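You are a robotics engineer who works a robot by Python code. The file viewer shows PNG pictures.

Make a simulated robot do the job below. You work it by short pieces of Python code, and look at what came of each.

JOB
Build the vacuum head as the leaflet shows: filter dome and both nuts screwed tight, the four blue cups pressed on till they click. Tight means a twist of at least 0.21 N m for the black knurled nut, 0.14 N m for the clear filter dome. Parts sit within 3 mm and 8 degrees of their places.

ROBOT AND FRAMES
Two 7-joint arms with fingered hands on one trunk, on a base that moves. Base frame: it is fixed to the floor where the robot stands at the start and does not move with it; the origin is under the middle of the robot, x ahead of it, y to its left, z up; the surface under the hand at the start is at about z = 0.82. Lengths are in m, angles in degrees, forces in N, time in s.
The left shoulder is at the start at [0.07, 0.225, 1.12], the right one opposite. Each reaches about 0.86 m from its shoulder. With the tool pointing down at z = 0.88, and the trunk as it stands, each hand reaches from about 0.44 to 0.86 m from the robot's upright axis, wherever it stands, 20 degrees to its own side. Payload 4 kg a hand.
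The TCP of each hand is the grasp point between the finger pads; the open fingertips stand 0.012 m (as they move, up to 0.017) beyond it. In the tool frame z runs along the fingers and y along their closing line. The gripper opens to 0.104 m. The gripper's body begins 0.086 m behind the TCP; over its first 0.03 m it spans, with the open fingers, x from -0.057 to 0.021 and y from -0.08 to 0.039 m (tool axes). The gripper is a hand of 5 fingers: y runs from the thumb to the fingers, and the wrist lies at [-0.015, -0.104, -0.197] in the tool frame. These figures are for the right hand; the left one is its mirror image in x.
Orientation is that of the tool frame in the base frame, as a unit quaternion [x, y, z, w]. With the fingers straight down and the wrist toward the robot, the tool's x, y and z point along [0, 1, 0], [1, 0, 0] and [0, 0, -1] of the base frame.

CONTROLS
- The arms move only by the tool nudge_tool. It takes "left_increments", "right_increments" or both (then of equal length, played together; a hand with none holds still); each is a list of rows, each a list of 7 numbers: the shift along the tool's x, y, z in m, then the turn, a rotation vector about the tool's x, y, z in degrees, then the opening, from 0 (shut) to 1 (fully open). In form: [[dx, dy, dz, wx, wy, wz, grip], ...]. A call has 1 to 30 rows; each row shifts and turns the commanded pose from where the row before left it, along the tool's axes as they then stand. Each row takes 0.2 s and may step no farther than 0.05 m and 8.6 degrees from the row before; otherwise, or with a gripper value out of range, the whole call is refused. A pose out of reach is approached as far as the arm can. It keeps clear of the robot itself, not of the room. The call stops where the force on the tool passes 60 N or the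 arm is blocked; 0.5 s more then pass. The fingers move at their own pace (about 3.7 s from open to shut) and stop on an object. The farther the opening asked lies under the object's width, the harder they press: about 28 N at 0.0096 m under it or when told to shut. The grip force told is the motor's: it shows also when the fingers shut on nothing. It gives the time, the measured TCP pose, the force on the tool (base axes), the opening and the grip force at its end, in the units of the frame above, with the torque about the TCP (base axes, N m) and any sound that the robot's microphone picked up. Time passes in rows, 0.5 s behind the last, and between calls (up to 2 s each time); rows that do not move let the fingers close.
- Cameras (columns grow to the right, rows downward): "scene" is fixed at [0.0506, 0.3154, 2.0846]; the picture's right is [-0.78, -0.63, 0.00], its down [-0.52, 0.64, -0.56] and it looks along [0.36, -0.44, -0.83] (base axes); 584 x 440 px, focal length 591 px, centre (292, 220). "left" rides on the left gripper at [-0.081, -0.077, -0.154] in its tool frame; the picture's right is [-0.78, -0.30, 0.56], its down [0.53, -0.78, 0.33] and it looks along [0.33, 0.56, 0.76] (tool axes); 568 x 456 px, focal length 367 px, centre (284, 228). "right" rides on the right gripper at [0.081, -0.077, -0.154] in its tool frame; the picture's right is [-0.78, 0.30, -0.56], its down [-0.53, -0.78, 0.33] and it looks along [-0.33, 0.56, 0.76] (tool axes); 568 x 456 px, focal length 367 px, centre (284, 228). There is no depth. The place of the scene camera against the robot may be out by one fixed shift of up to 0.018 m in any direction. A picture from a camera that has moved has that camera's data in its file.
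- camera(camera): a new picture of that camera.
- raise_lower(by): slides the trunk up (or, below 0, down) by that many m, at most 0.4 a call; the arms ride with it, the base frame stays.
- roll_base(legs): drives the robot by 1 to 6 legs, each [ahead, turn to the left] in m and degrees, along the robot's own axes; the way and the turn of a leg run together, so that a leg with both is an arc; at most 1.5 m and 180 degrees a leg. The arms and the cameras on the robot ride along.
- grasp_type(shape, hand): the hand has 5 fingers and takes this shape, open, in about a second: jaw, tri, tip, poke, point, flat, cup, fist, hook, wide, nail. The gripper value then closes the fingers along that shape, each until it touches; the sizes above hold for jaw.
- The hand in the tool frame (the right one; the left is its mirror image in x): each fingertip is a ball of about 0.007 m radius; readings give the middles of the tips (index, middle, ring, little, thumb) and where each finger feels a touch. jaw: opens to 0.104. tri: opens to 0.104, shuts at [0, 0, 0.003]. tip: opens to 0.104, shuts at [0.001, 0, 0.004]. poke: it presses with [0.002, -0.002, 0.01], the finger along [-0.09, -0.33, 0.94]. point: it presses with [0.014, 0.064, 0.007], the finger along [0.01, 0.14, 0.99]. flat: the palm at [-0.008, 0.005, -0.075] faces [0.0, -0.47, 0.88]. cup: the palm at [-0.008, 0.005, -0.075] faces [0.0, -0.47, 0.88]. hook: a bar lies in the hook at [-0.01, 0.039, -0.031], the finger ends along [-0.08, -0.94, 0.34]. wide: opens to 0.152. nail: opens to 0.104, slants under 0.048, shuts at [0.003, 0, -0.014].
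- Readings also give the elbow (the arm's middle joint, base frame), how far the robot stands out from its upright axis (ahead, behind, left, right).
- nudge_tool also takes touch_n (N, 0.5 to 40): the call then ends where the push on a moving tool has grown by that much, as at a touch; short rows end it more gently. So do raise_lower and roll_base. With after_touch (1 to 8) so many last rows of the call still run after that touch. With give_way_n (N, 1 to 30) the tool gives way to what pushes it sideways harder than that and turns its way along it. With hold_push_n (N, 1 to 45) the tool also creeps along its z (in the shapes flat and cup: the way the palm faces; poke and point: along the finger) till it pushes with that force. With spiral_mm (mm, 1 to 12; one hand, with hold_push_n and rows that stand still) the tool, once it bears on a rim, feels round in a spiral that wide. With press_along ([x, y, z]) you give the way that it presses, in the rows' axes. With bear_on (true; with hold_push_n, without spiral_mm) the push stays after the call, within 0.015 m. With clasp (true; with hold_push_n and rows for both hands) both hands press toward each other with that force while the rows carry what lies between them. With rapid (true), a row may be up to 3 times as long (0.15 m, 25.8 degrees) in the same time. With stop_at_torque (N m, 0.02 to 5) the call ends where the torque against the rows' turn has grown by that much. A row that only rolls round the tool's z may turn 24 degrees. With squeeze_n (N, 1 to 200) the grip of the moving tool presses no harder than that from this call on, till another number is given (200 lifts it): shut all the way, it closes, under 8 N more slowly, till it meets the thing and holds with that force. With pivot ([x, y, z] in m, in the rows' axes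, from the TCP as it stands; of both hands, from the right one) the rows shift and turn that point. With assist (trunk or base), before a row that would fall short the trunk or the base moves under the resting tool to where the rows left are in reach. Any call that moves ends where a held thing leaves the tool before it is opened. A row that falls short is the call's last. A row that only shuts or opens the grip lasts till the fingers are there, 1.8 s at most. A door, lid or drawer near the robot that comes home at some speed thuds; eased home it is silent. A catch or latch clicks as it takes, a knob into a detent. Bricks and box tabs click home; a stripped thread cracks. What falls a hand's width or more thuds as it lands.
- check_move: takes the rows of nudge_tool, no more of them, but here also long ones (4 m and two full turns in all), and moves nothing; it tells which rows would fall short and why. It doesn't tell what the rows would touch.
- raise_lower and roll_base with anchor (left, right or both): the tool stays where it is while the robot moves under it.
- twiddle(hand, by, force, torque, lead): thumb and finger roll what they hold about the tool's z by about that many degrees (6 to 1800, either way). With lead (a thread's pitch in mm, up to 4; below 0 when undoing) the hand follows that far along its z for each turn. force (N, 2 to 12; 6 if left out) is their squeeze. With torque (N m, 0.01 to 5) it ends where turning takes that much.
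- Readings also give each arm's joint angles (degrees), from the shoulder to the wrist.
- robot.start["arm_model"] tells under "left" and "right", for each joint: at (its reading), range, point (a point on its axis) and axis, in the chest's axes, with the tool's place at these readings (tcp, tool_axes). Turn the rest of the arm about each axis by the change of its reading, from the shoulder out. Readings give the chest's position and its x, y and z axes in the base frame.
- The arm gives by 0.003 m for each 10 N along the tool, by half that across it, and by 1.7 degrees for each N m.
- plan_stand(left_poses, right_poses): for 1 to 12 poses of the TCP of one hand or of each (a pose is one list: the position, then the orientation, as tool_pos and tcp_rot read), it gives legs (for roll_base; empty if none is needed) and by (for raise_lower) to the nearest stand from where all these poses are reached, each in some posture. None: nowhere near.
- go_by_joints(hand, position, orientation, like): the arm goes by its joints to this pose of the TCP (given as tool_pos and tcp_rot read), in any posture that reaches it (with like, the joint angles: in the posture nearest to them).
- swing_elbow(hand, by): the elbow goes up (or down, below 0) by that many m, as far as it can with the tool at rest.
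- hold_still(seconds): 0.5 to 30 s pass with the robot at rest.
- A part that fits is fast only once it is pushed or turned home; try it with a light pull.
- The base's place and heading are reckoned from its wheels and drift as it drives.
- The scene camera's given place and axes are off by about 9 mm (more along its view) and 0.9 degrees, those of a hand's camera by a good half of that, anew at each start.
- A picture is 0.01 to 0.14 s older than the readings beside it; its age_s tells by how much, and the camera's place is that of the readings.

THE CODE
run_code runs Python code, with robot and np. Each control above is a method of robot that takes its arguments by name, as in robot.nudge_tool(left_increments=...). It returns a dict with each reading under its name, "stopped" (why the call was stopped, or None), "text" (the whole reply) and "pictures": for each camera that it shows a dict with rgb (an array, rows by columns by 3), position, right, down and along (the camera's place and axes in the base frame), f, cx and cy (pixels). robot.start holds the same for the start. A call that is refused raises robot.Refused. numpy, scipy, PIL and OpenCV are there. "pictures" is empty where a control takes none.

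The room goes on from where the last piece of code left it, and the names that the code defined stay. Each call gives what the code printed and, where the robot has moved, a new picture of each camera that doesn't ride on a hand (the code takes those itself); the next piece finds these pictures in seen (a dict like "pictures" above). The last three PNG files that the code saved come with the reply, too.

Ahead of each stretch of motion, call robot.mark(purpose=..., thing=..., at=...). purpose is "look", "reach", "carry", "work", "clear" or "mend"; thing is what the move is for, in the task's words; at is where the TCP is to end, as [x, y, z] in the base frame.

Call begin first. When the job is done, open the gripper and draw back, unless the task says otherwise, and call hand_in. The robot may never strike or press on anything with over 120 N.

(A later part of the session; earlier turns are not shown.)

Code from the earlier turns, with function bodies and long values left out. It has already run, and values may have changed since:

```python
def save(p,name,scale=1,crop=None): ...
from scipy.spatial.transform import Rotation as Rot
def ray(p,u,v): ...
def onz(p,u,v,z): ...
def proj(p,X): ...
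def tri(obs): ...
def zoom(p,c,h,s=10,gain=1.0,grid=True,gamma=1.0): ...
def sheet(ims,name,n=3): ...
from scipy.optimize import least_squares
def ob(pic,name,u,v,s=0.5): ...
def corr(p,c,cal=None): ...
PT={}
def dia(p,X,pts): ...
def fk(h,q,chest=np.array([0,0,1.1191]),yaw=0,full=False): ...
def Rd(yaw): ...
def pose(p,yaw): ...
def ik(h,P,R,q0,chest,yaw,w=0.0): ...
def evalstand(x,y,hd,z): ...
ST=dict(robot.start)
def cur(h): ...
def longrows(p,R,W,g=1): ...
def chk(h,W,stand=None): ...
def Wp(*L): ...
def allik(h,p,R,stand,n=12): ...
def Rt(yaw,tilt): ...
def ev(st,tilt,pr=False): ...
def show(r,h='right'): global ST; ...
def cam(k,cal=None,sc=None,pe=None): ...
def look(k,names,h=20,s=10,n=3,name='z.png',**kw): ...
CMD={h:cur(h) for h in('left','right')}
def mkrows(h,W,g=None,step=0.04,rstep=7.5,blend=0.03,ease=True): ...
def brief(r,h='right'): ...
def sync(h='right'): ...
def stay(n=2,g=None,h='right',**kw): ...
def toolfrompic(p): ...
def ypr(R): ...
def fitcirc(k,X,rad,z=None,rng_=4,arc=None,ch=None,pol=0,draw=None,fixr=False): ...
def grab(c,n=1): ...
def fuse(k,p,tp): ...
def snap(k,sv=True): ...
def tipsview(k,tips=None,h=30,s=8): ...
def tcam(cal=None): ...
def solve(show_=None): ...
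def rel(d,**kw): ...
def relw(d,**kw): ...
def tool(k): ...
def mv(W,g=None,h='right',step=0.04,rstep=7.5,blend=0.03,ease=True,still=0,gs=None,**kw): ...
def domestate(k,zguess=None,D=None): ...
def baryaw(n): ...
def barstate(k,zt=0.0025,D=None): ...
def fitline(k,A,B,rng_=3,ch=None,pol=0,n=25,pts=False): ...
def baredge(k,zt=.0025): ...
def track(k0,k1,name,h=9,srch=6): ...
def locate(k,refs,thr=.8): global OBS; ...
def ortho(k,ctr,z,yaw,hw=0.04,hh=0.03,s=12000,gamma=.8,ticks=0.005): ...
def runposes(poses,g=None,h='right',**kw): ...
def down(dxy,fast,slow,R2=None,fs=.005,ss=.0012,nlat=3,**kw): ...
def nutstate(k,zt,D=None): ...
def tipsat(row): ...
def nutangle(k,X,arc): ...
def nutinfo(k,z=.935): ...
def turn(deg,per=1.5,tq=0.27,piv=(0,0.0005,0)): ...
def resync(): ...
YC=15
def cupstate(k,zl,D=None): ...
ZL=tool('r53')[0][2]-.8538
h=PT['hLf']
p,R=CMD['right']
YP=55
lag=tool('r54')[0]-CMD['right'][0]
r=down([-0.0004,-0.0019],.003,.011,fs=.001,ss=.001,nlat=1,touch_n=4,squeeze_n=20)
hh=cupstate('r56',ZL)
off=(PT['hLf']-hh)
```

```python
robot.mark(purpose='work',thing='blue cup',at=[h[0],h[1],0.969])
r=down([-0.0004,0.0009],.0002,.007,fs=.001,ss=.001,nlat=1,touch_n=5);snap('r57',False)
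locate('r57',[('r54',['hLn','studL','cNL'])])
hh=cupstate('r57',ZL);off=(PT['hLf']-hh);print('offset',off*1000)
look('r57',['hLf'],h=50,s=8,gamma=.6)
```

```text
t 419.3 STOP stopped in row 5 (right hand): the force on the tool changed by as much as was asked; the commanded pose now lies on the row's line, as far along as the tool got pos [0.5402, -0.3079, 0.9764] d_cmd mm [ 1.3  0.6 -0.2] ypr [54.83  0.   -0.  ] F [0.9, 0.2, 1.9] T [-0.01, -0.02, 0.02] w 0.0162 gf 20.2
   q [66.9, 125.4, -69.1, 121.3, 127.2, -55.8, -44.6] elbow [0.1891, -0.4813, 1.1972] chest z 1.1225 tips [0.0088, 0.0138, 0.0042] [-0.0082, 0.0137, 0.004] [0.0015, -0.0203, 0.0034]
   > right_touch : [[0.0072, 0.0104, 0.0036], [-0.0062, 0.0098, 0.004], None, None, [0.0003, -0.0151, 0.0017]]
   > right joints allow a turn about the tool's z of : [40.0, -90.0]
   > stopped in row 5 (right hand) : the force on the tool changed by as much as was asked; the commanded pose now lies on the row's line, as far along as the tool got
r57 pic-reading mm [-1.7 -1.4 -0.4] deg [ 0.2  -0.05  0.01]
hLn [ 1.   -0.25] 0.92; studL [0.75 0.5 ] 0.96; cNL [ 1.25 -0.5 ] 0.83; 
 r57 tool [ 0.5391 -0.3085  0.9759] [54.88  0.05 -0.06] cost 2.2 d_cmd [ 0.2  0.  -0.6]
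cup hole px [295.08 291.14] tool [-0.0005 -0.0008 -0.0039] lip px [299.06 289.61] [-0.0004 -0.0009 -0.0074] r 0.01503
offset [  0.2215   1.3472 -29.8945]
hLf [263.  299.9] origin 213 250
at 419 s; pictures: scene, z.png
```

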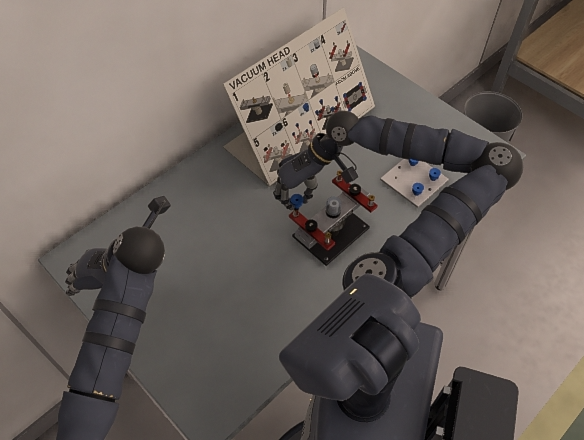

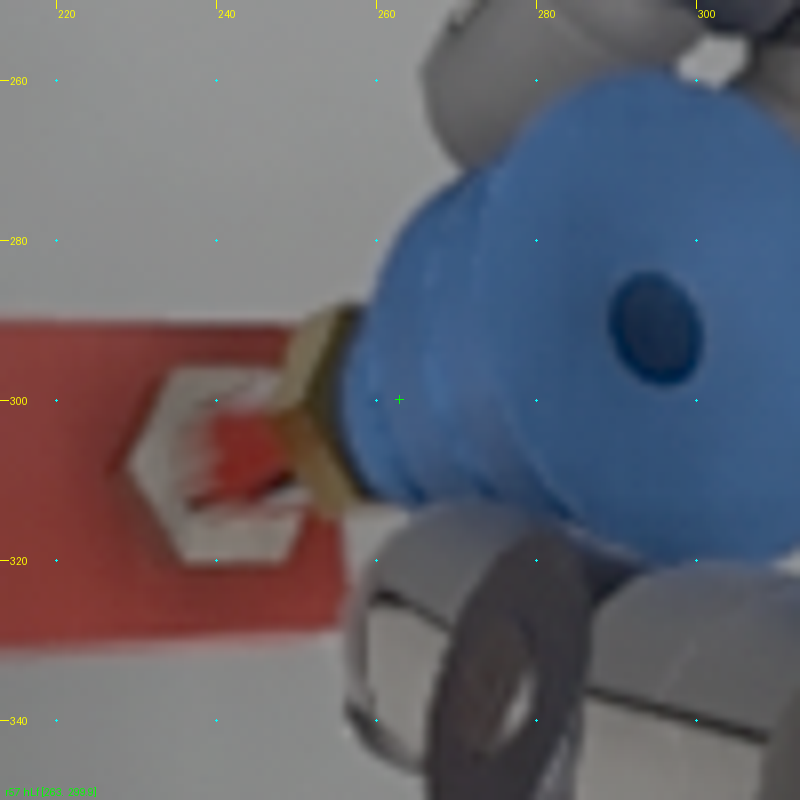

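```python
def press(F=20,sp=2,n=3):
    kw=dict(spiral_mm=sp) if sp else {}
    r=robot.nudge_tool(right_increments=[[0,0,0,0,0,0,0.0]]*n,hold_push_n=F,**kw);brief(r);CMD['right']=resync();return r
r=press(20,2);snap('r58',False)
locate('r58',[('r54',['hLn','studL','cNL'])])
hh=cupstate('r58',ZL);off=(PT['hLf']-hh);print('offset',off*1000)
look('r58',['hLf'],h=50,s=8,gamma=.6)
```

```text
t 423.6 STOP stopped in row 3 (right hand): it sank and bears again, or is held from two sides; the commanded pose is now the measured one pos [0.5394, -0.308, 0.9678] d_cmd mm [ 0.5  0.5 -8.8] ypr [54.83 -0.29  0.15] F [-1.7, 1.5, 3.5] T [0.0, 0.03, 0.0] w 0.0174 gf 19.7
   q [66.9, 125.0, -70.8, 121.5, 126.6, -54.2, -45.0] elbow [0.1955, -0.4915, 1.1978] chest z 1.1216 tips [0.0088, 0.0138, 0.0042] [-0.0088, 0.0138, 0.0041] [-0.0005, -0.0201, 0.0026]
   > right_mean force : [0.32, -0.22, 5.5]
   > right_touch : [[0.0054, 0.0114, 0.0032], [-0.0063, 0.0102, 0.0033], None, None, [-0.0003, -0.0138, 0.0021]]
   > right joints allow a turn about the tool's z of : [40.0, -100.0]
   > the right tool went since the first touch : [0.0014, 0.001, -0.0082]
   > heard : snap
   > stopped in row 3 (right hand) : it sank and bears again, or is held from two sides; the commanded pose is now the measured one
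cmd [ 0.5415 -0.3079  0.9649] [54.67 -0.16  0.21] cmd-meas [ 2.1  0.1 -2.9] cmd-old [  2.6   0.6 -11.7]
r58 pic-reading mm [1.  1.3 0.7] deg [0.17 0.05 0.14]
hLn [-0.75  0.5 ] 0.94; studL [-0.25  1.25] 0.92; cNL [0.   0.75] 0.78; 
 r58 tool [ 0.5401 -0.307   0.9681] [54.84 -0.27  0.14] cost 1.4 d_cmd [-1.4  0.9  3.2]
cup hole px [296.48 290.97] tool [-0.0012 -0.0003 -0.0039] lip px [300.62 289.2 ] [-0.0011 -0.0002 -0.0074] r 0.01506
offset [ -1.6655  -0.1144 -22.055 ]
hLf [269.4 300.4] origin 219 250
at 424 s; pictures: scene, z.png
```

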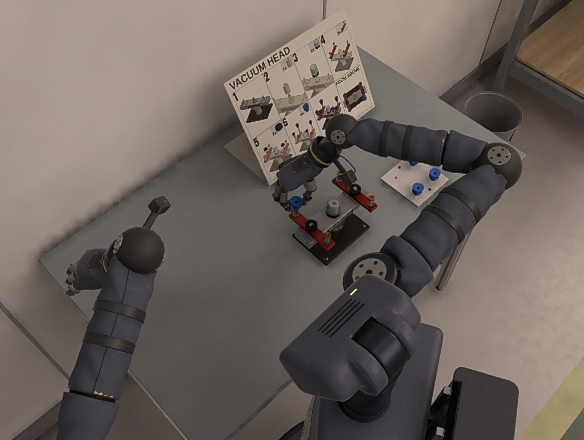

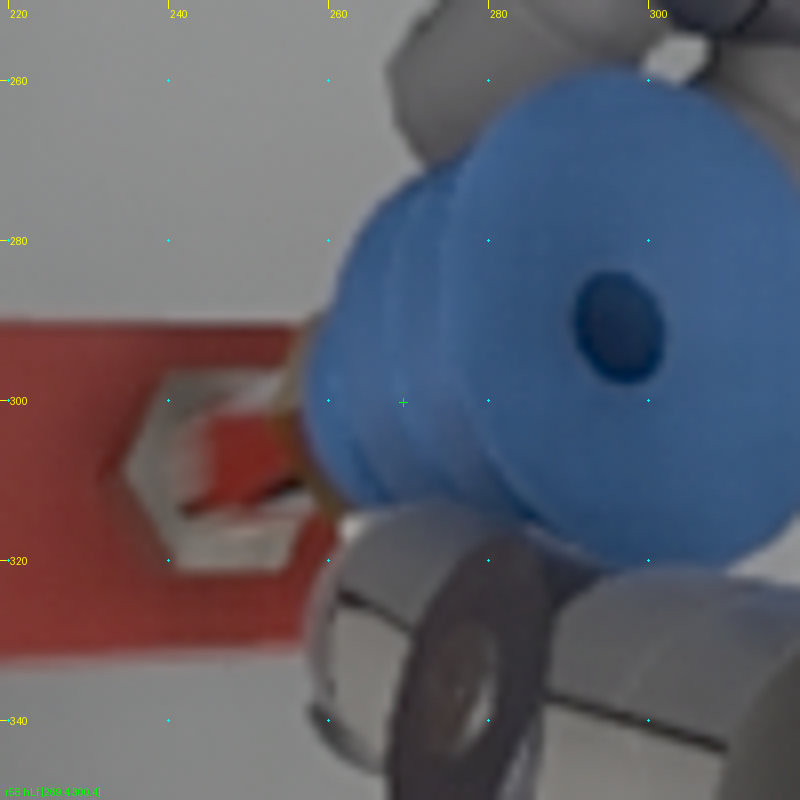

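```python
def pull(extra=0.0015):
    p,R=CMD['right'];m=cur('right')[0];q=np.array([*(p[:2]+m[:2])/2,m[2]+extra])
    return runposes([(p+(q-p)*t,R) for t in(.4,.75,1,1,1)])
r=pull()
```

```text
t 424.7   pos [0.5399, -0.3079, 0.9678] d_cmd mm [-0.5  0.  -1.5] ypr [54.83 -0.07  0.22] F [-1.4, 2.4, -3.8] T [0.03, 0.01, 0.01] w 0.0171 gf 20.0
   q [66.9, 125.0, -70.6, 121.6, 126.7, -54.5, -44.9] elbow [0.1915, -0.4886, 1.1989] chest z 1.1225 tips [0.0088, 0.0138, 0.0042] [-0.0088, 0.0138, 0.0041] [-0.0005, -0.0201, 0.0026]
   > right_mean force : [-1.82, 1.8, -4.0]
   > right_touch : [[0.0056, 0.011, 0.0033], [-0.0057, 0.011, 0.0029], None, None, [-0.0006, -0.0147, 0.0019]]
   > right joints allow a turn about the tool's z of : [40.0, -100.0]
at 425 s; pictures: scene
```

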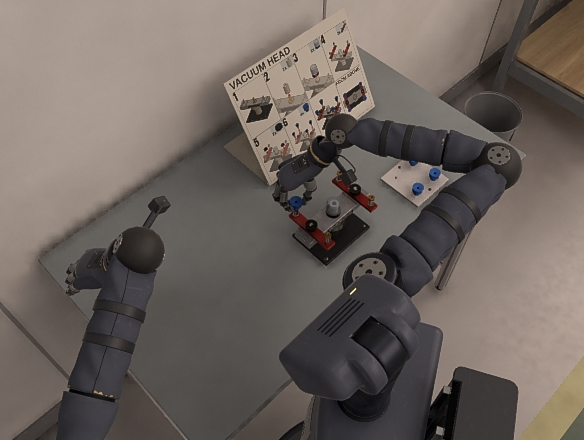

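```python
def gocup(n,k,YC=15):
    p,R=CMD['right'];y=ypr(R)[0]
    robot.mark(purpose='clear',thing='blue cup',at=[p[0],p[1],1.02])
    stay(1,g=0.45);snap(k+'a',False);CMD['right']=resync();p,R=CMD['right'];c=PT[n]
    robot.mark(purpose='reach',thing='blue cup',at=[c[0],c[1],0.846])
    r=mv([([p[0],p[1],1.022],y),([(c[0]+p[0])/2,-0.54,1.01],YC+10),([c[0],c[1],0.92],YC),([c[0],c[1],0.86],YC)],step=0.035,blend=0.018,still=1);snap(k)
    P,R=tool(k);D=[];X=cupstate(k,P[2]-.8538,D);CMD['right']=resync();print('lag',P-CMD['right'][0],X-c)
    sheet(D+[zoom(cam(k+'a'),(280,295),60,5,gamma=.6)],'z.png');return X
X=gocup('cup_nl','r59')
```

```text
t 426.8   pos [0.54, -0.3081, 0.9677] d_cmd mm [-0.4 -0.2 -1.6] ypr [54.83 -0.07  0.22] F [0.3, 0.6, 0.2] T [-0.01, -0.02, 0.01] w 0.047 gf 0.1
   q [66.9, 125.0, -70.6, 121.5, 126.7, -54.5, -45.0] elbow [0.1915, -0.4886, 1.1989] chest z 1.1226 tips [0.0088, 0.0298, 0.004] [-0.0085, 0.03, 0.0043] [0.0, -0.0309, 0.0035]
   > right_mean force : [-0.01, 0.15, -0.01]
   > right joints allow a turn about the tool's z of : [40.0, -100.0]
r59a pic-reading mm [-0.3  0.9  1.9] deg [ 0.17 -0.06  0.04]
cmd [ 0.5406 -0.3079  0.9693] [54.67 -0.15  0.21] cmd-meas [0.6 0.2 1.6] cmd-old [ 0.2 -0.  -0. ]
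t 431.0   pos [0.3742, -0.6117, 0.8605] d_cmd mm [-1.3 -1.   0.5] ypr [15.02 -0.18 -0.14] F [-0.8, 0.5, -0.2] T [-0.02, 0.01, -0.02] w 0.047 gf 0.1
   q [147.1, 146.8, -75.2, 87.2, 68.5, -110.5, -61.7] elbow [0.173, -0.4036, 0.9017] chest z 1.1227 tips [0.0088, 0.0298, 0.004] [-0.0085, 0.03, 0.0043] [0.0, -0.0309, 0.0035]
   > right joints allow a turn about the tool's z of : [10.0, -130.0]
r59 pic-reading mm [-0.6  1.8  1.6] deg [0.19 0.08 0.04]
cup hole px [279.59 290.93] tool [-0.0001  0.0027  0.011 ] lip px [283.2 289.7] [-0.0001  0.0026  0.0075] r 0.01497
cmd [ 0.3756 -0.611   0.8602] [15.03 -0.01  0.  ] cmd-meas [ 1.4  0.7 -0.3] cmd-old [ 0.1 -0.3  0.2]
lag [-0.0017  0.0002  0.0011] [ 0.0011  0.0004 -0.    ]
at 431 s; pictures: scene, r.png, z.png
```

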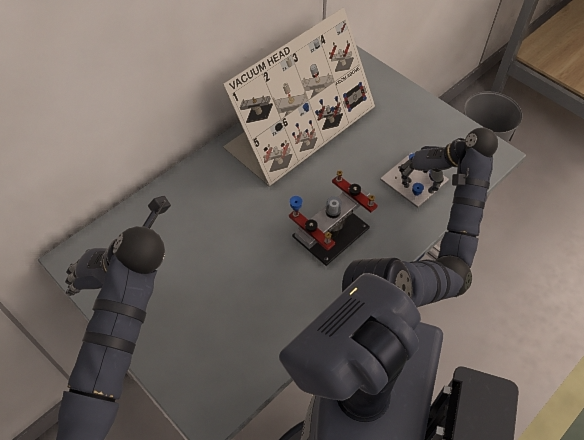

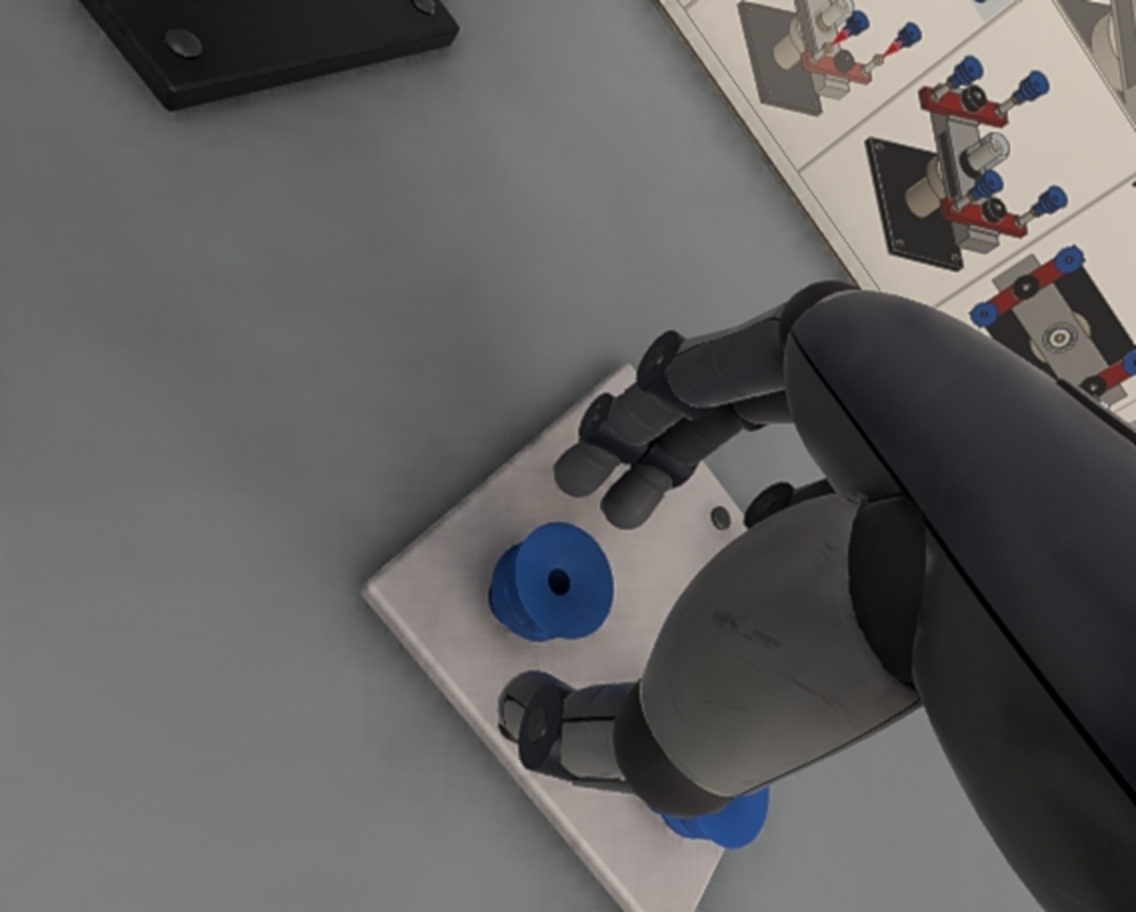

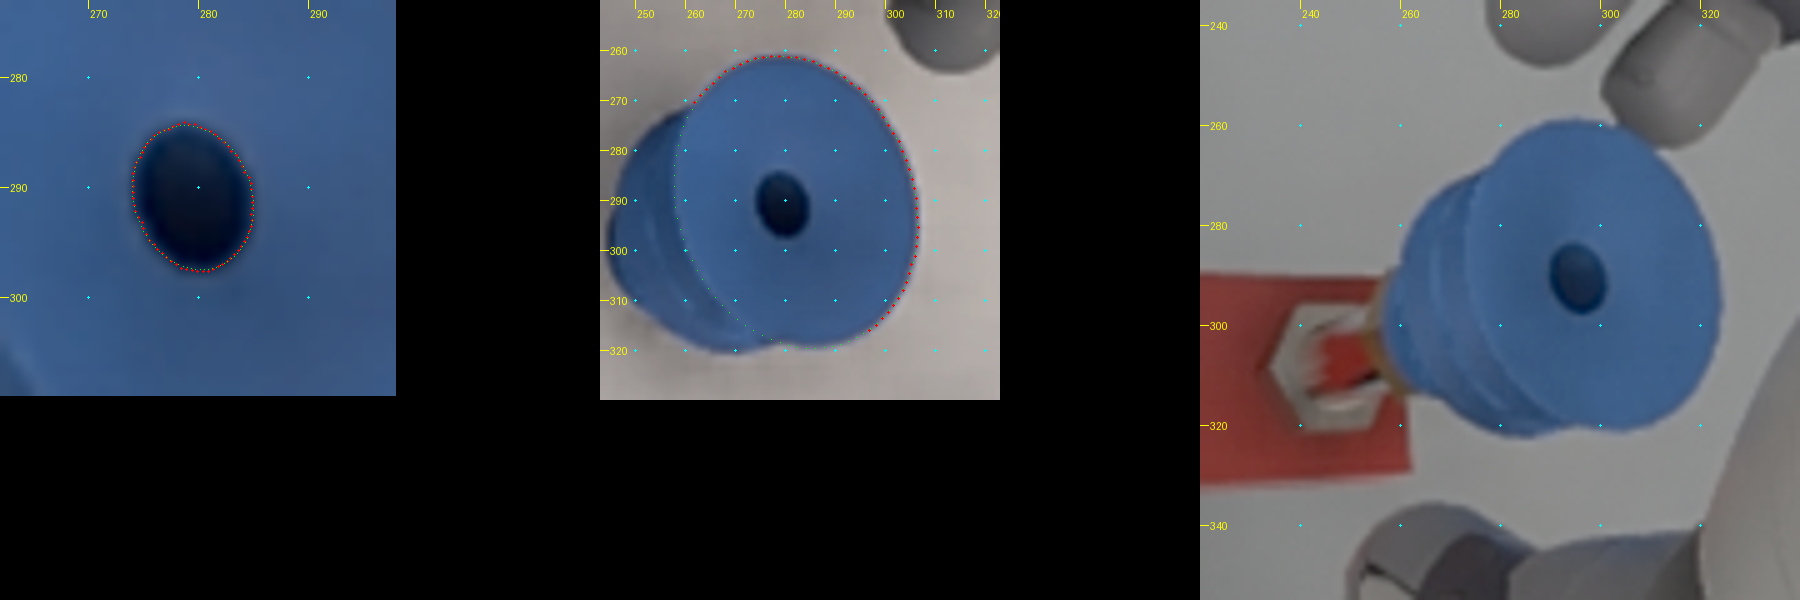

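```python
def gripcup(X,k):
    P,R=tool(k);lag=P-CMD['right'][0];d=(X-P)+0.4*lag
    r=down(d[:2],P[2]-.8462-.003-.4*lag[2],.003,fs=.004,ss=.0015,nlat=2)
    r=stay(2,g=0,squeeze_n=14);snap(k+'b',False)
    zl=tool(k+'b')[0][2]-.8538;D=[];cupstate(k+'b',zl,D);sheet(D+[zoom(cam(k+'b'),(285,295),50,6,gamma=.6)],'z.png');return zl
ZL=gripcup(X,'r59');print(ZL)
CH=np.array([0.0915,0.017,1.122])
def nullspace(p,yw,q0):
    out=[]
    for j1 in range(170,40,-15):
        def f(x):
            P,R=fk('right',[j1,*x],CH,21.37);return np.r_[(P-p)*1000,np.degrees(Rot.from_matrix(R@Rd(yw).T).as_rotvec())*3]
        s=least_squares(f,q0[1:]);q0=np.array([j1,*s.x]);print('  ',q0.round(0),round(np.linalg.norm(s.fun),1),fk('right',q0,CH,21.37,True)[2][3].round(2))
for p_,yw in(([.376,-.61,.95],25),([.40,-.58,1.01],35),([.4365,-.295,.99],80)):
    print(p_,yw);nullspace(np.array(p_),yw,np.array(ST['right_joint angles']))
```

```text
t 432.3   pos [0.3766, -0.6105, 0.845] d_cmd mm [-1.  -0.1 -0.5] ypr [15.02 -0.18 -0.14] F [-0.2, -0.1, -0.4] T [-0.01, -0.03, -0.01] w 0.047 gf 0.1
   q [152.9, 146.8, -74.6, 86.9, 62.5, -112.9, -64.9] elbow [0.1955, -0.3981, 0.8904] chest z 1.1226 tips [0.0088, 0.0298, 0.004] [-0.0085, 0.03, 0.0043] [0.0, -0.0309, 0.0035]
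   > right joints allow a turn about the tool's z of : [0.0, -130.0]
t 434.4   pos [0.3765, -0.6105, 0.845] d_cmd mm [-1.1 -0.1 -0.5] ypr [15.02 -0.18 -0.14] F [0.6, 0.3, -0.6] T [0.01, 0.02, 0.01] w 0.0191 gf 13.8
   q [152.8, 146.8, -74.7, 86.9, 62.6, -112.9, -64.9] elbow [0.1947, -0.3955, 0.8929] chest z 1.1226 tips [0.0086, 0.0154, 0.0045] [-0.0087, 0.0151, 0.0039] [-0.0001, -0.0193, 0.0032]
   > right_mean force : [0.05, -0.04, 0.13]
   > right_touch : [[0.0058, 0.0124, 0.0031], [-0.0061, 0.011, 0.0034], None, None, [0.0006, -0.014, 0.0018]]
   > right joints allow a turn about the tool's z of : [0.0, -130.0]
r59b pic-reading mm [1.5 1.4 2.1] deg [0.21 0.02 0.03]
cup hole px [295.82 288.2 ] tool [-0.0002  0.0006 -0.0043] lip px [299.53 286.89] [ 0.      0.0003 -0.0078] r 0.01524
-0.007770774434526784
[0.376, -0.61, 0.95] 25
   [ 170.  127.  -65.   84.   42. -141.  -76.] 0.0 [ 0.3  -0.44  0.94]
   [ 155.  132.  -66.   84.   61. -132.  -66.] 0.0 [ 0.24 -0.44  0.94]
   [ 140.  136.  -68.   84.   77. -121.  -60.] 0.0 [ 0.19 -0.45  0.95]
   [ 125.  140.  -72.   84.   91. -108.  -59.] 0.0 [ 0.13 -0.45  0.99]
   [110. 144. -78.  84. 104. -95. -61.] 0.0 [ 0.09 -0.45  1.04]
   [ 95. 146. -84.  84. 118. -83. -66.] 0.0 [ 0.07 -0.45  1.1 ]
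   [ 80. 146. -90.  84. 134. -73. -74.] 0.0 [ 0.07 -0.45  1.17]
   [ 65. 146. -96.  84. 153. -65. -85.] 0.0 [ 0.09 -0.44  1.23]
   [  50.  144. -102.   84.  173.  -61.  -99.] 0.0 [ 0.13 -0.44  1.28]
[0.4, -0.58, 1.01] 35
   [ 170.  121.  -70.   85.   55. -147.  -66.] 0.0 [ 0.31 -0.45  0.97]
   [ 155.  124.  -68.   85.   70. -139.  -59.] 0.0 [ 0.27 -0.46  0.97]
   [ 140.  128.  -67.   85.   83. -129.  -56.] 0.0 [ 0.22 -0.47  0.98]
   [ 125.  132.  -67.   85.   95. -118.  -56.] 0.0 [ 0.17 -0.47  1.01]
   [ 110.  136.  -70.   85.  107. -106.  -58.] 0.0 [ 0.13 -0.47  1.05]
   [ 95. 140. -73.  85. 119. -94. -63.] 0.0 [ 0.1  -0.46  1.11]
   [ 80. 143. -78.  85. 132. -84. -71.] 0.0 [ 0.09 -0.46  1.17]
   [ 65. 145. -84.  85. 148. -75. -81.] 0.0 [ 0.09 -0.44  1.23]
   [ 50. 146. -90.  85. 165. -70. -94.] 0.0 [ 0.13 -0.43  1.29]
[0.4365, -0.295, 0.99] 80
   [ 170.  134. -108.  129.  116. -130.  -29.] 0.0 [ 0.3  -0.41  0.91]
   [ 155.  132. -103.  129.  117. -120.  -35.] 0.0 [ 0.26 -0.44  0.93]
   [ 140.  130.  -97.  129.  119. -110.  -41.] 0.0 [ 0.22 -0.46  0.97]
   [ 125.  129.  -90.  129.  121. -101.  -46.] 0.0 [ 0.19 -0.47  1.01]
   [110. 130. -84. 129. 125. -93. -51.] 0.0 [ 0.16 -0.48  1.06]
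   [ 95. 131. -78. 129. 129. -85. -58.] 0.0 [ 0.14 -0.48  1.11]
   [ 80. 134. -73. 129. 135. -76. -65.] 0.0 [ 0.13 -0.48  1.17]
   [ 65. 138. -69. 129. 143. -68. -75.] 0.0 [ 0.13 -0.46  1.23]
   [ 50. 143. -66. 129. 153. -61. -87.] 0.0 [ 0.14 -0.43  1.29]
at 434 s; pictures: scene, z.png
```

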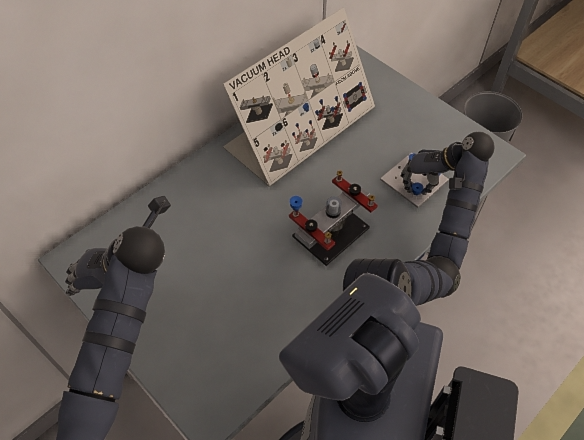

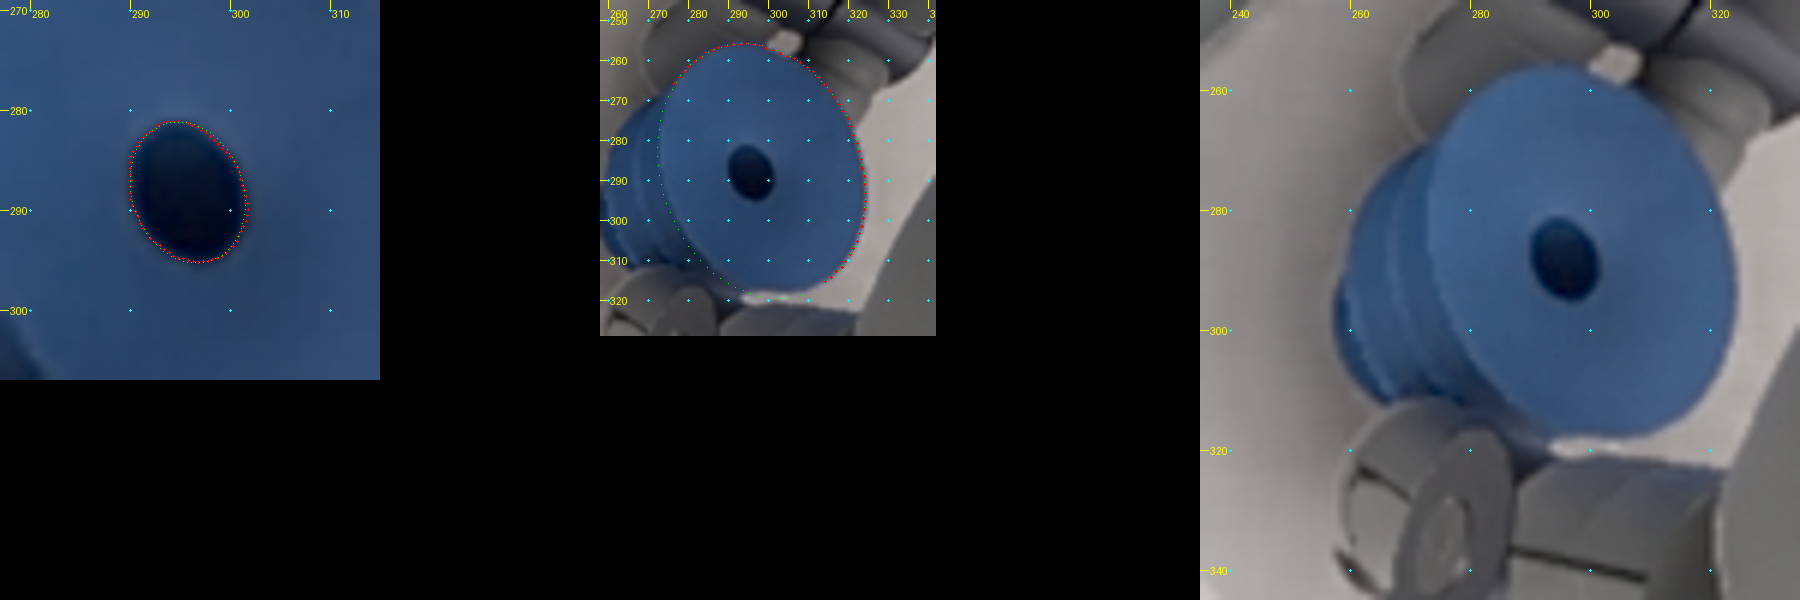

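```python
def carrycup(n,k,YP,e=(-0.0002,0.0004),YC=15):
    h=PT[n];p,R=CMD['right']
    robot.mark(purpose='carry',thing='blue cup',at=[h[0],h[1],0.968])
    tg=np.array([h[0],h[1],0.998])-Rd(YP)@[*e,0]
    mid=np.array([.65*p[0]+.35*h[0]+.005,max(p[1]+.06,-0.57),1.015])
    r=mv([(p+[0.002,0.002,0.08],YC+5),(mid,min(YP,YC+25)),(tg+[0,-0.008,0.018],YP),(tg,YP)],step=0.03,blend=0.016,still=1);snap(k)
    hh=cupstate(k,ZL);print('offset',(PT[n]-hh)*1000)
carrycup('hLn','r60',80)
look('r60',['hLn','studL','scrL','cNL'],h=25,s=8,gamma=.7,n=4)
```

```text
t 438.4   pos [0.4361, -0.2947, 0.9965] d_cmd mm [-0.1  1.  -1.5] ypr [80.02 -0.1  -0.12] F [-0.4, 0.0, 0.2] T [0.03, 0.02, 0.01] w 0.0185 gf 14.2
   q [108.5, 129.7, -81.9, 129.3, 126.0, -92.9, -51.1] elbow [0.1624, -0.4837, 1.0641] chest z 1.1225 tips [0.0086, 0.0154, 0.0045] [-0.0087, 0.0151, 0.0039] [-0.0001, -0.0193, 0.0032]
   > right_touch : [[0.006, 0.012, 0.0037], [-0.0061, 0.0106, 0.0032], None, None, [0.0009, -0.0144, 0.0012]]
   > right joints allow a turn about the tool's z of : [50.0, -150.0]
r60 pic-reading mm [-0.9 -0.4  0.2] deg [0.18 0.11 0.09]
cup hole px [295.97 288.59] tool [-0.0004  0.0005 -0.0043] lip px [299.58 287.24] [-0.      0.0002 -0.0078] r 0.01515
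offset [  0.4056  -0.8086 -50.9396]
hLn [245.7 308.2] origin 221 283
studL [302.1 343.2] origin 277 318
scrL [178.7 341.5] origin 154 316
cNL [262.7 296.1] origin 238 271
at 438 s; pictures: scene, r.png, z.png
```

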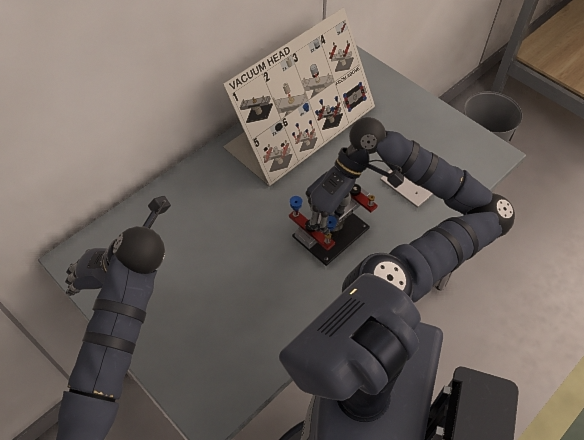

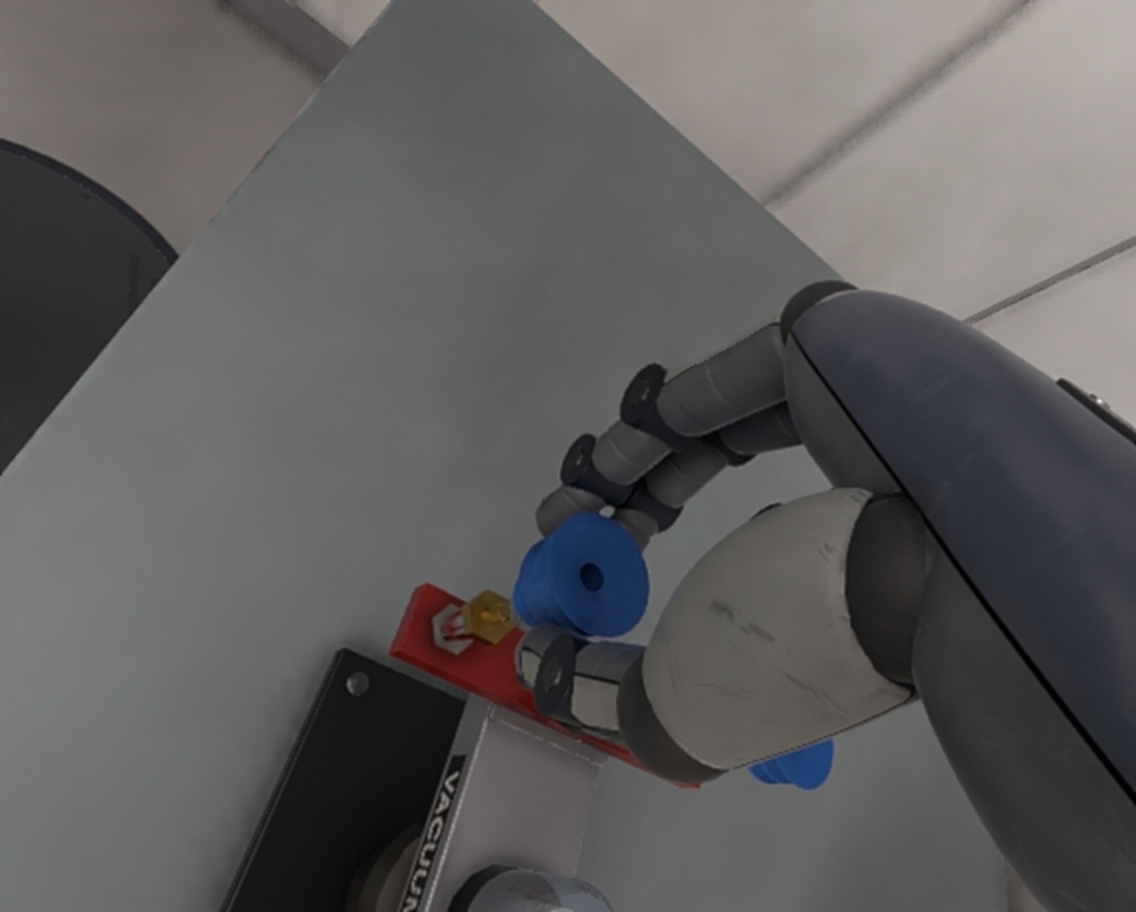

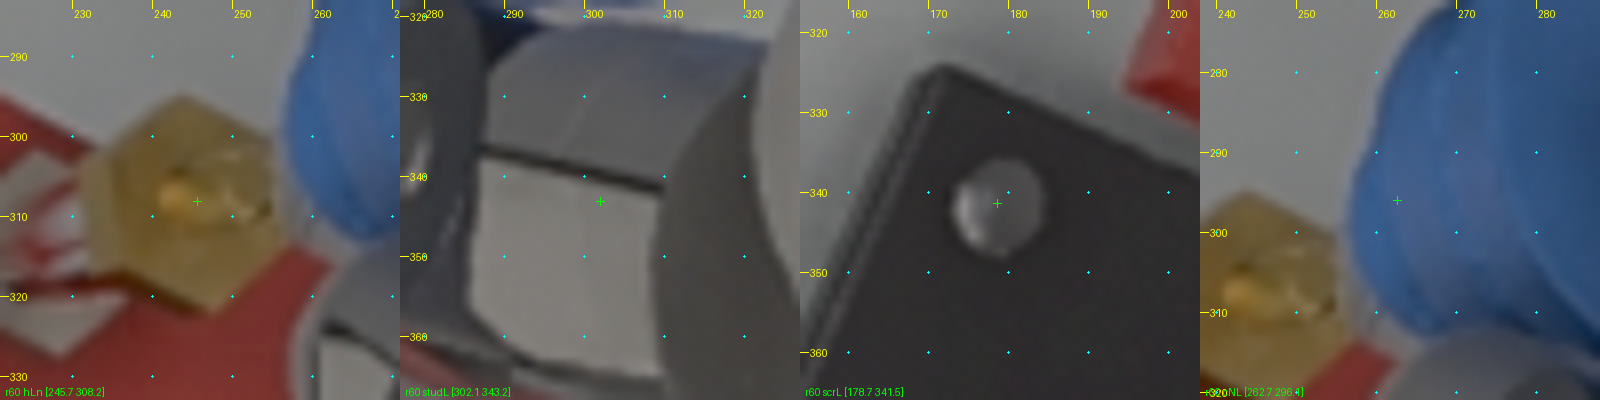

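```python
def neck(k,zl,D=None):
    P,R=tool(k);y=ypr(R)[0];a=fitcirc(k,P+R@[0,0,zl+.0257],.008,rng_=3,arc=(y+105,y+195),ch=[-1,0,1],pol=-1,fixr=True,draw=D);print(k,'neck px',a[0].round(2),'tool',R.T@(a[1]-P));return a[1]
locate('r59a',[('r54',['hLn','studL','cNL'])]);print('seated cup 1: post-neck',(PT['hLf']-neck('r59a',-.0074))*1000)
ob('r60','hLn',245.7,308.2);ob('r60','scrL',178.8,341.8);locate('r60',[])
D=[];off=PT['hLn']-neck('r60',ZL,D);print('offset',off*1000)
CMD['right']=resync();lag=tool('r60')[0]-CMD['right'][0];print('lag',lag)
r=down(off[:2]+.5*lag[:2],.015,.013,fs=.003,ss=.001,touch_n=4,squeeze_n=20);snap('r61',False)
locate('r61',[('r60',['scrL'])]);print('offset',(PT['hLn']-neck('r61',ZL,D))*1000);cupstate('r61',ZL)
sheet(D+look('r61',['hLn'],h=40,s=7,gamma=.6,name=None),'z.png')
```

```text
hLn [-1.25  0.5 ] 0.9; studL [-0.5   1.25] 0.95; cNL [0. 0.] 0.92; 
 r59a tool [ 0.5402 -0.3073  0.9683] [54.87 -0.05  0.17] cost 3.1 d_cmd [104.  -11.6 -29.7]
r59a neck px [269.41 299.67] tool [ 0.0002 -0.001   0.0183]
seated cup 1: post-neck [-0.2391 -0.0539 -0.0728]

 r60 tool [ 0.4356 -0.2949  0.9966] [79.99 -0.06 -0.15] cost 0.2 d_cmd [-0.6  0.8 -1.4]
r60 neck px [269.5 298.9] tool [ 0.0004 -0.0008  0.0179]
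offset [  1.4374   0.3168 -28.7219]
cmd [ 0.4364 -0.2953  0.9982] [80.04 -0.    0.01] cmd-meas [ 0.3 -0.6  1.7] cmd-old [0.2 0.4 0.2]
lag [-0.0008  0.0004 -0.0016]
t 442.2   pos [0.4363, -0.2947, 0.9702] d_cmd mm [-1.2  0.1  0. ] ypr [80.02 -0.1  -0.12] F [0.6, 0.7, -0.2] T [0.01, -0.02, 0.0] w 0.0186 gf 20.0
   q [107.9, 131.7, -87.2, 130.1, 122.7, -89.6, -54.8] elbow [0.1501, -0.4823, 1.0582] chest z 1.1225 tips [0.0084, 0.0149, 0.0043] [-0.0093, 0.0141, 0.0026] [-0.0001, -0.0193, 0.0032]
   > right_touch : [[0.0071, 0.012, 0.0026], [-0.0061, 0.0117, 0.0029], None, None, [0.0008, -0.0139, 0.0023]]
   > right joints allow a turn about the tool's z of : [40.0, -150.0]
r61 pic-reading mm [-0.  -1.   0.6] deg [-0.04 -0.03  0.14]
scrL [-0.5  0. ] 0.99; 
 r61 tool [ 0.4365 -0.2952  0.9706] [79.98 -0.13 -0.11] cost 0.1 d_cmd [-0.9 -0.4  0.4]
r61 neck px [269.54 297.81] tool [ 0.0006 -0.0003  0.0179]
offset [ 0.6043  0.0125 -2.7144]
cup hole px [295.94 287.91] tool [-0.0002  0.0008 -0.0043] lip px [299.99 286.31] [-0.0001  0.0007 -0.0078] r 0.01519
hLn [267.8 299.1] origin 228 259
at 442 s; pictures: scene, z.png
```

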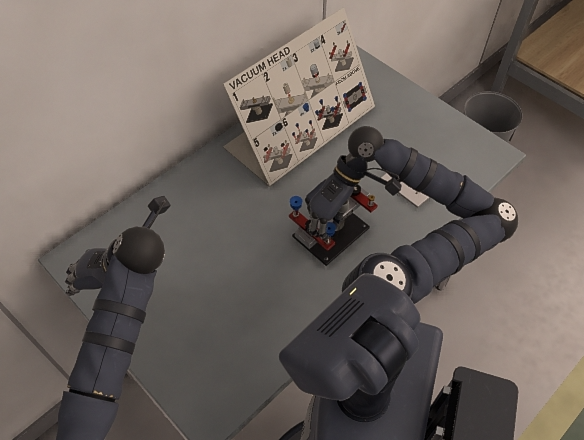

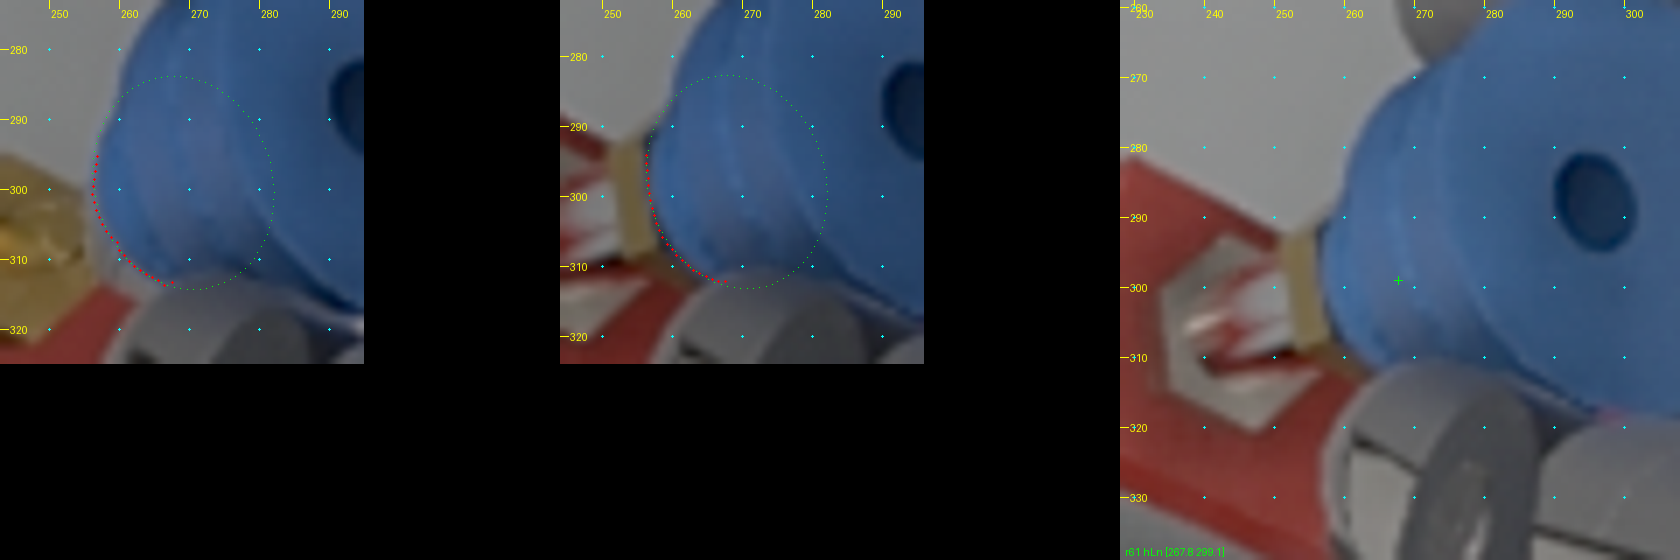

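```python
h=PT['hLn'];robot.mark(purpose='work',thing='blue cup',at=[h[0],h[1],0.968])
r=press(18,0,n=7);snap('r62',False)
locate('r62',[('r60',['scrL'])]);D=[];print('offset',(PT['hLn']-neck('r62',ZL,D))*1000);cupstate('r62',ZL)
sheet(D+look('r62',['hLn'],h=40,s=7,gamma=.6,name=None),'z.png')
```

```text
t 443.8   pos [0.4365, -0.2949, 0.9656] d_cmd mm [-1.  -0.1 -4.6] ypr [79.9  -0.34 -0.03] F [2.4, -0.9, 18.3] T [-0.03, 0.0, 0.02] w 0.0194 gf 20.1
   q [107.7, 132.1, -88.2, 130.2, 122.1, -88.6, -55.6] elbow [0.1482, -0.4789, 1.0585] chest z 1.1222 tips [0.0086, 0.0147, 0.0033] [-0.0093, 0.0141, 0.0026] [0.0, -0.0195, 0.002]
   > right_mean force : [1.98, -0.53, 13.89]
   > right_touch : [[0.0069, 0.0108, 0.0028], [-0.0075, 0.0104, 0.0017], None, None, [0.0007, -0.0137, 0.0017]]
   > right joints allow a turn about the tool's z of : [40.0, -150.0]
   > heard : snap
cmd [ 0.4361 -0.2954  0.9581] [80.02 -0.01  0.  ] cmd-meas [-0.4 -0.5 -7.5] cmd-old [ -1.4  -0.6 -12. ]
r62 pic-reading mm [ 0.4  0.6 -0.3] deg [ 0.12 -0.04  0.05]
scrL [-0.5   0.25] 0.99; 
 r62 tool [ 0.4369 -0.2944  0.9656] [79.89 -0.36 -0.05] cost 0.1 d_cmd [0.8 0.9 7.4]
r62 neck px [271.78 297.7 ] tool [-0.0006  0.0005  0.0179]
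offset [-1.1581 -1.2267  2.3017]
cup hole px [298.88 288.31] tool [-0.0019  0.0015 -0.0043] lip px [303.01 286.56] [-0.0017  0.0015 -0.0078] r 0.01534
hLn [271.9 298.4] origin 232 258
at 444 s; pictures: scene, z.png
```

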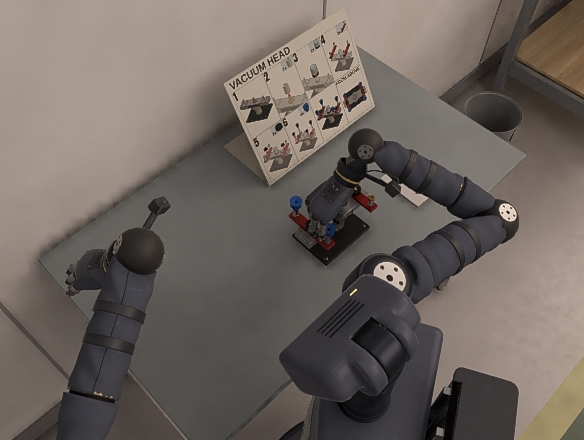

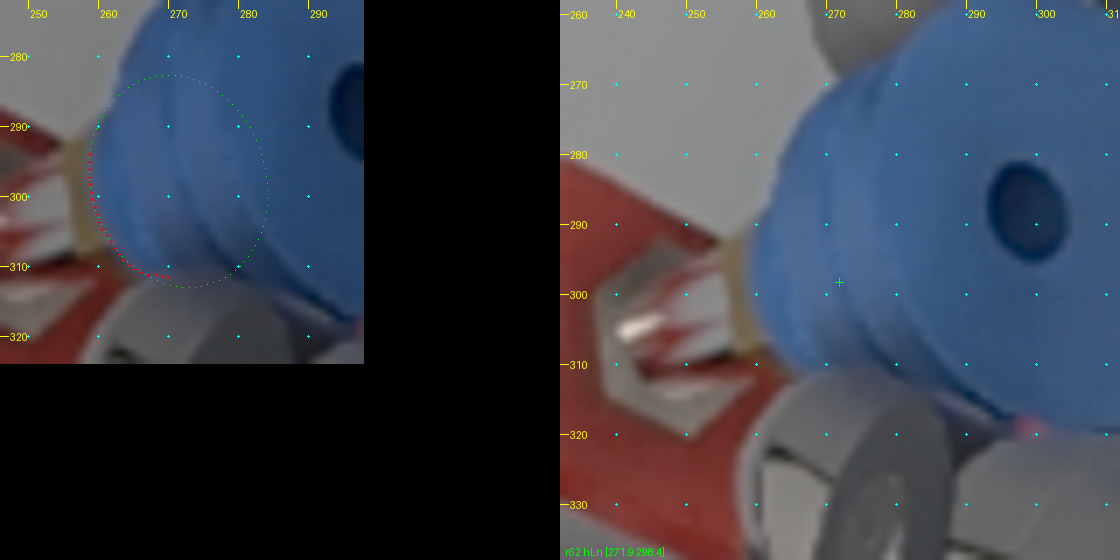

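```python
r=pull(0.0033)
if r['right_mean force'][2]<-1.5 and not r['stopped']:
    X=gocup('cup_nr','r63')
```

```text
t 444.9   pos [0.4366, -0.2943, 0.9661] d_cmd mm [ 0.3  0.8 -2.8] ypr [80.02 -0.11 -0.01] F [0.0, 2.1, -6.2] T [0.07, -0.04, 0.01] w 0.019 gf 19.6
   q [107.4, 131.8, -87.6, 130.1, 122.5, -88.9, -55.2] elbow [0.1523, -0.4783, 1.0586] chest z 1.1233 tips [0.0084, 0.0154, 0.0038] [-0.0093, 0.0141, 0.0026] [0.0, -0.0195, 0.002]
   > right_mean force : [0.23, 1.55, -4.64]
   > right_touch : [[0.0063, 0.0116, 0.0031], [-0.0062, 0.0109, 0.0027], None, None, [0.0011, -0.014, 0.0018]]
   > right joints allow a turn about the tool's z of : [40.0, -150.0]
t 447.2   pos [0.4367, -0.2944, 0.966] d_cmd mm [ 0.4  0.7 -2.9] ypr [80.02 -0.22 -0.13] F [0.4, -1.1, 0.0] T [-0.01, -0.02, -0.07] w 0.0478 gf 0.0
   q [107.3, 131.7, -87.6, 130.1, 122.4, -88.8, -55.2] elbow [0.1523, -0.4783, 1.0586] chest z 1.1234 tips [0.009, 0.0297, 0.0043] [-0.0085, 0.0315, 0.004] [-0.0008, -0.032, 0.0028]
   > right_mean force : [-0.3, 0.37, -0.3]
   > right joints allow a turn about the tool's z of : [40.0, -150.0]
r63a pic-reading mm [ 1.2 -1.4  1.5] deg [0.22 0.1  0.01]
cmd [ 0.4367 -0.2951  0.9691] [80.03 -0.01  0.  ] cmd-meas [ 0.  -0.7  3.1] cmd-old [0.4 0.  0.2]
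t 451.4   pos [0.3667, -0.681, 0.8601] d_cmd mm [-0.8  0.1  0.1] ypr [15.11 -0.23  0.11] F [-1.1, 0.6, -0.1] T [-0.03, -0.01, 0.01] w 0.048 gf 0.1
   q [113.9, 140.9, -88.0, 65.2, 101.0, -84.9, -70.7] elbow [0.1106, -0.4559, 1.027] chest z 1.1236 tips [0.009, 0.0297, 0.0043] [-0.0085, 0.0315, 0.004] [-0.0008, -0.032, 0.0028]
   > right joints allow a turn about the tool's z of : [20.0, -90.0]
r63 pic-reading mm [-2.   1.8  1.4] deg [ 0.21 -0.06  0.01]
cup hole px [278.05 291.86] tool [0.0008 0.0015 0.0105] lip px [281.66 290.5 ] [0.0009 0.0014 0.007 ] r 0.01492
cmd [ 0.367  -0.6812  0.8591] [14.99  0.01  0.03] cmd-meas [ 0.3 -0.2 -1. ] cmd-old [-0.6 -0.1 -0.9]
lag [-0.0013  0.0011  0.0017] [-0.0005  0.0022 -0.    ]
at 451 s; pictures: scene, r.png, z.png
```

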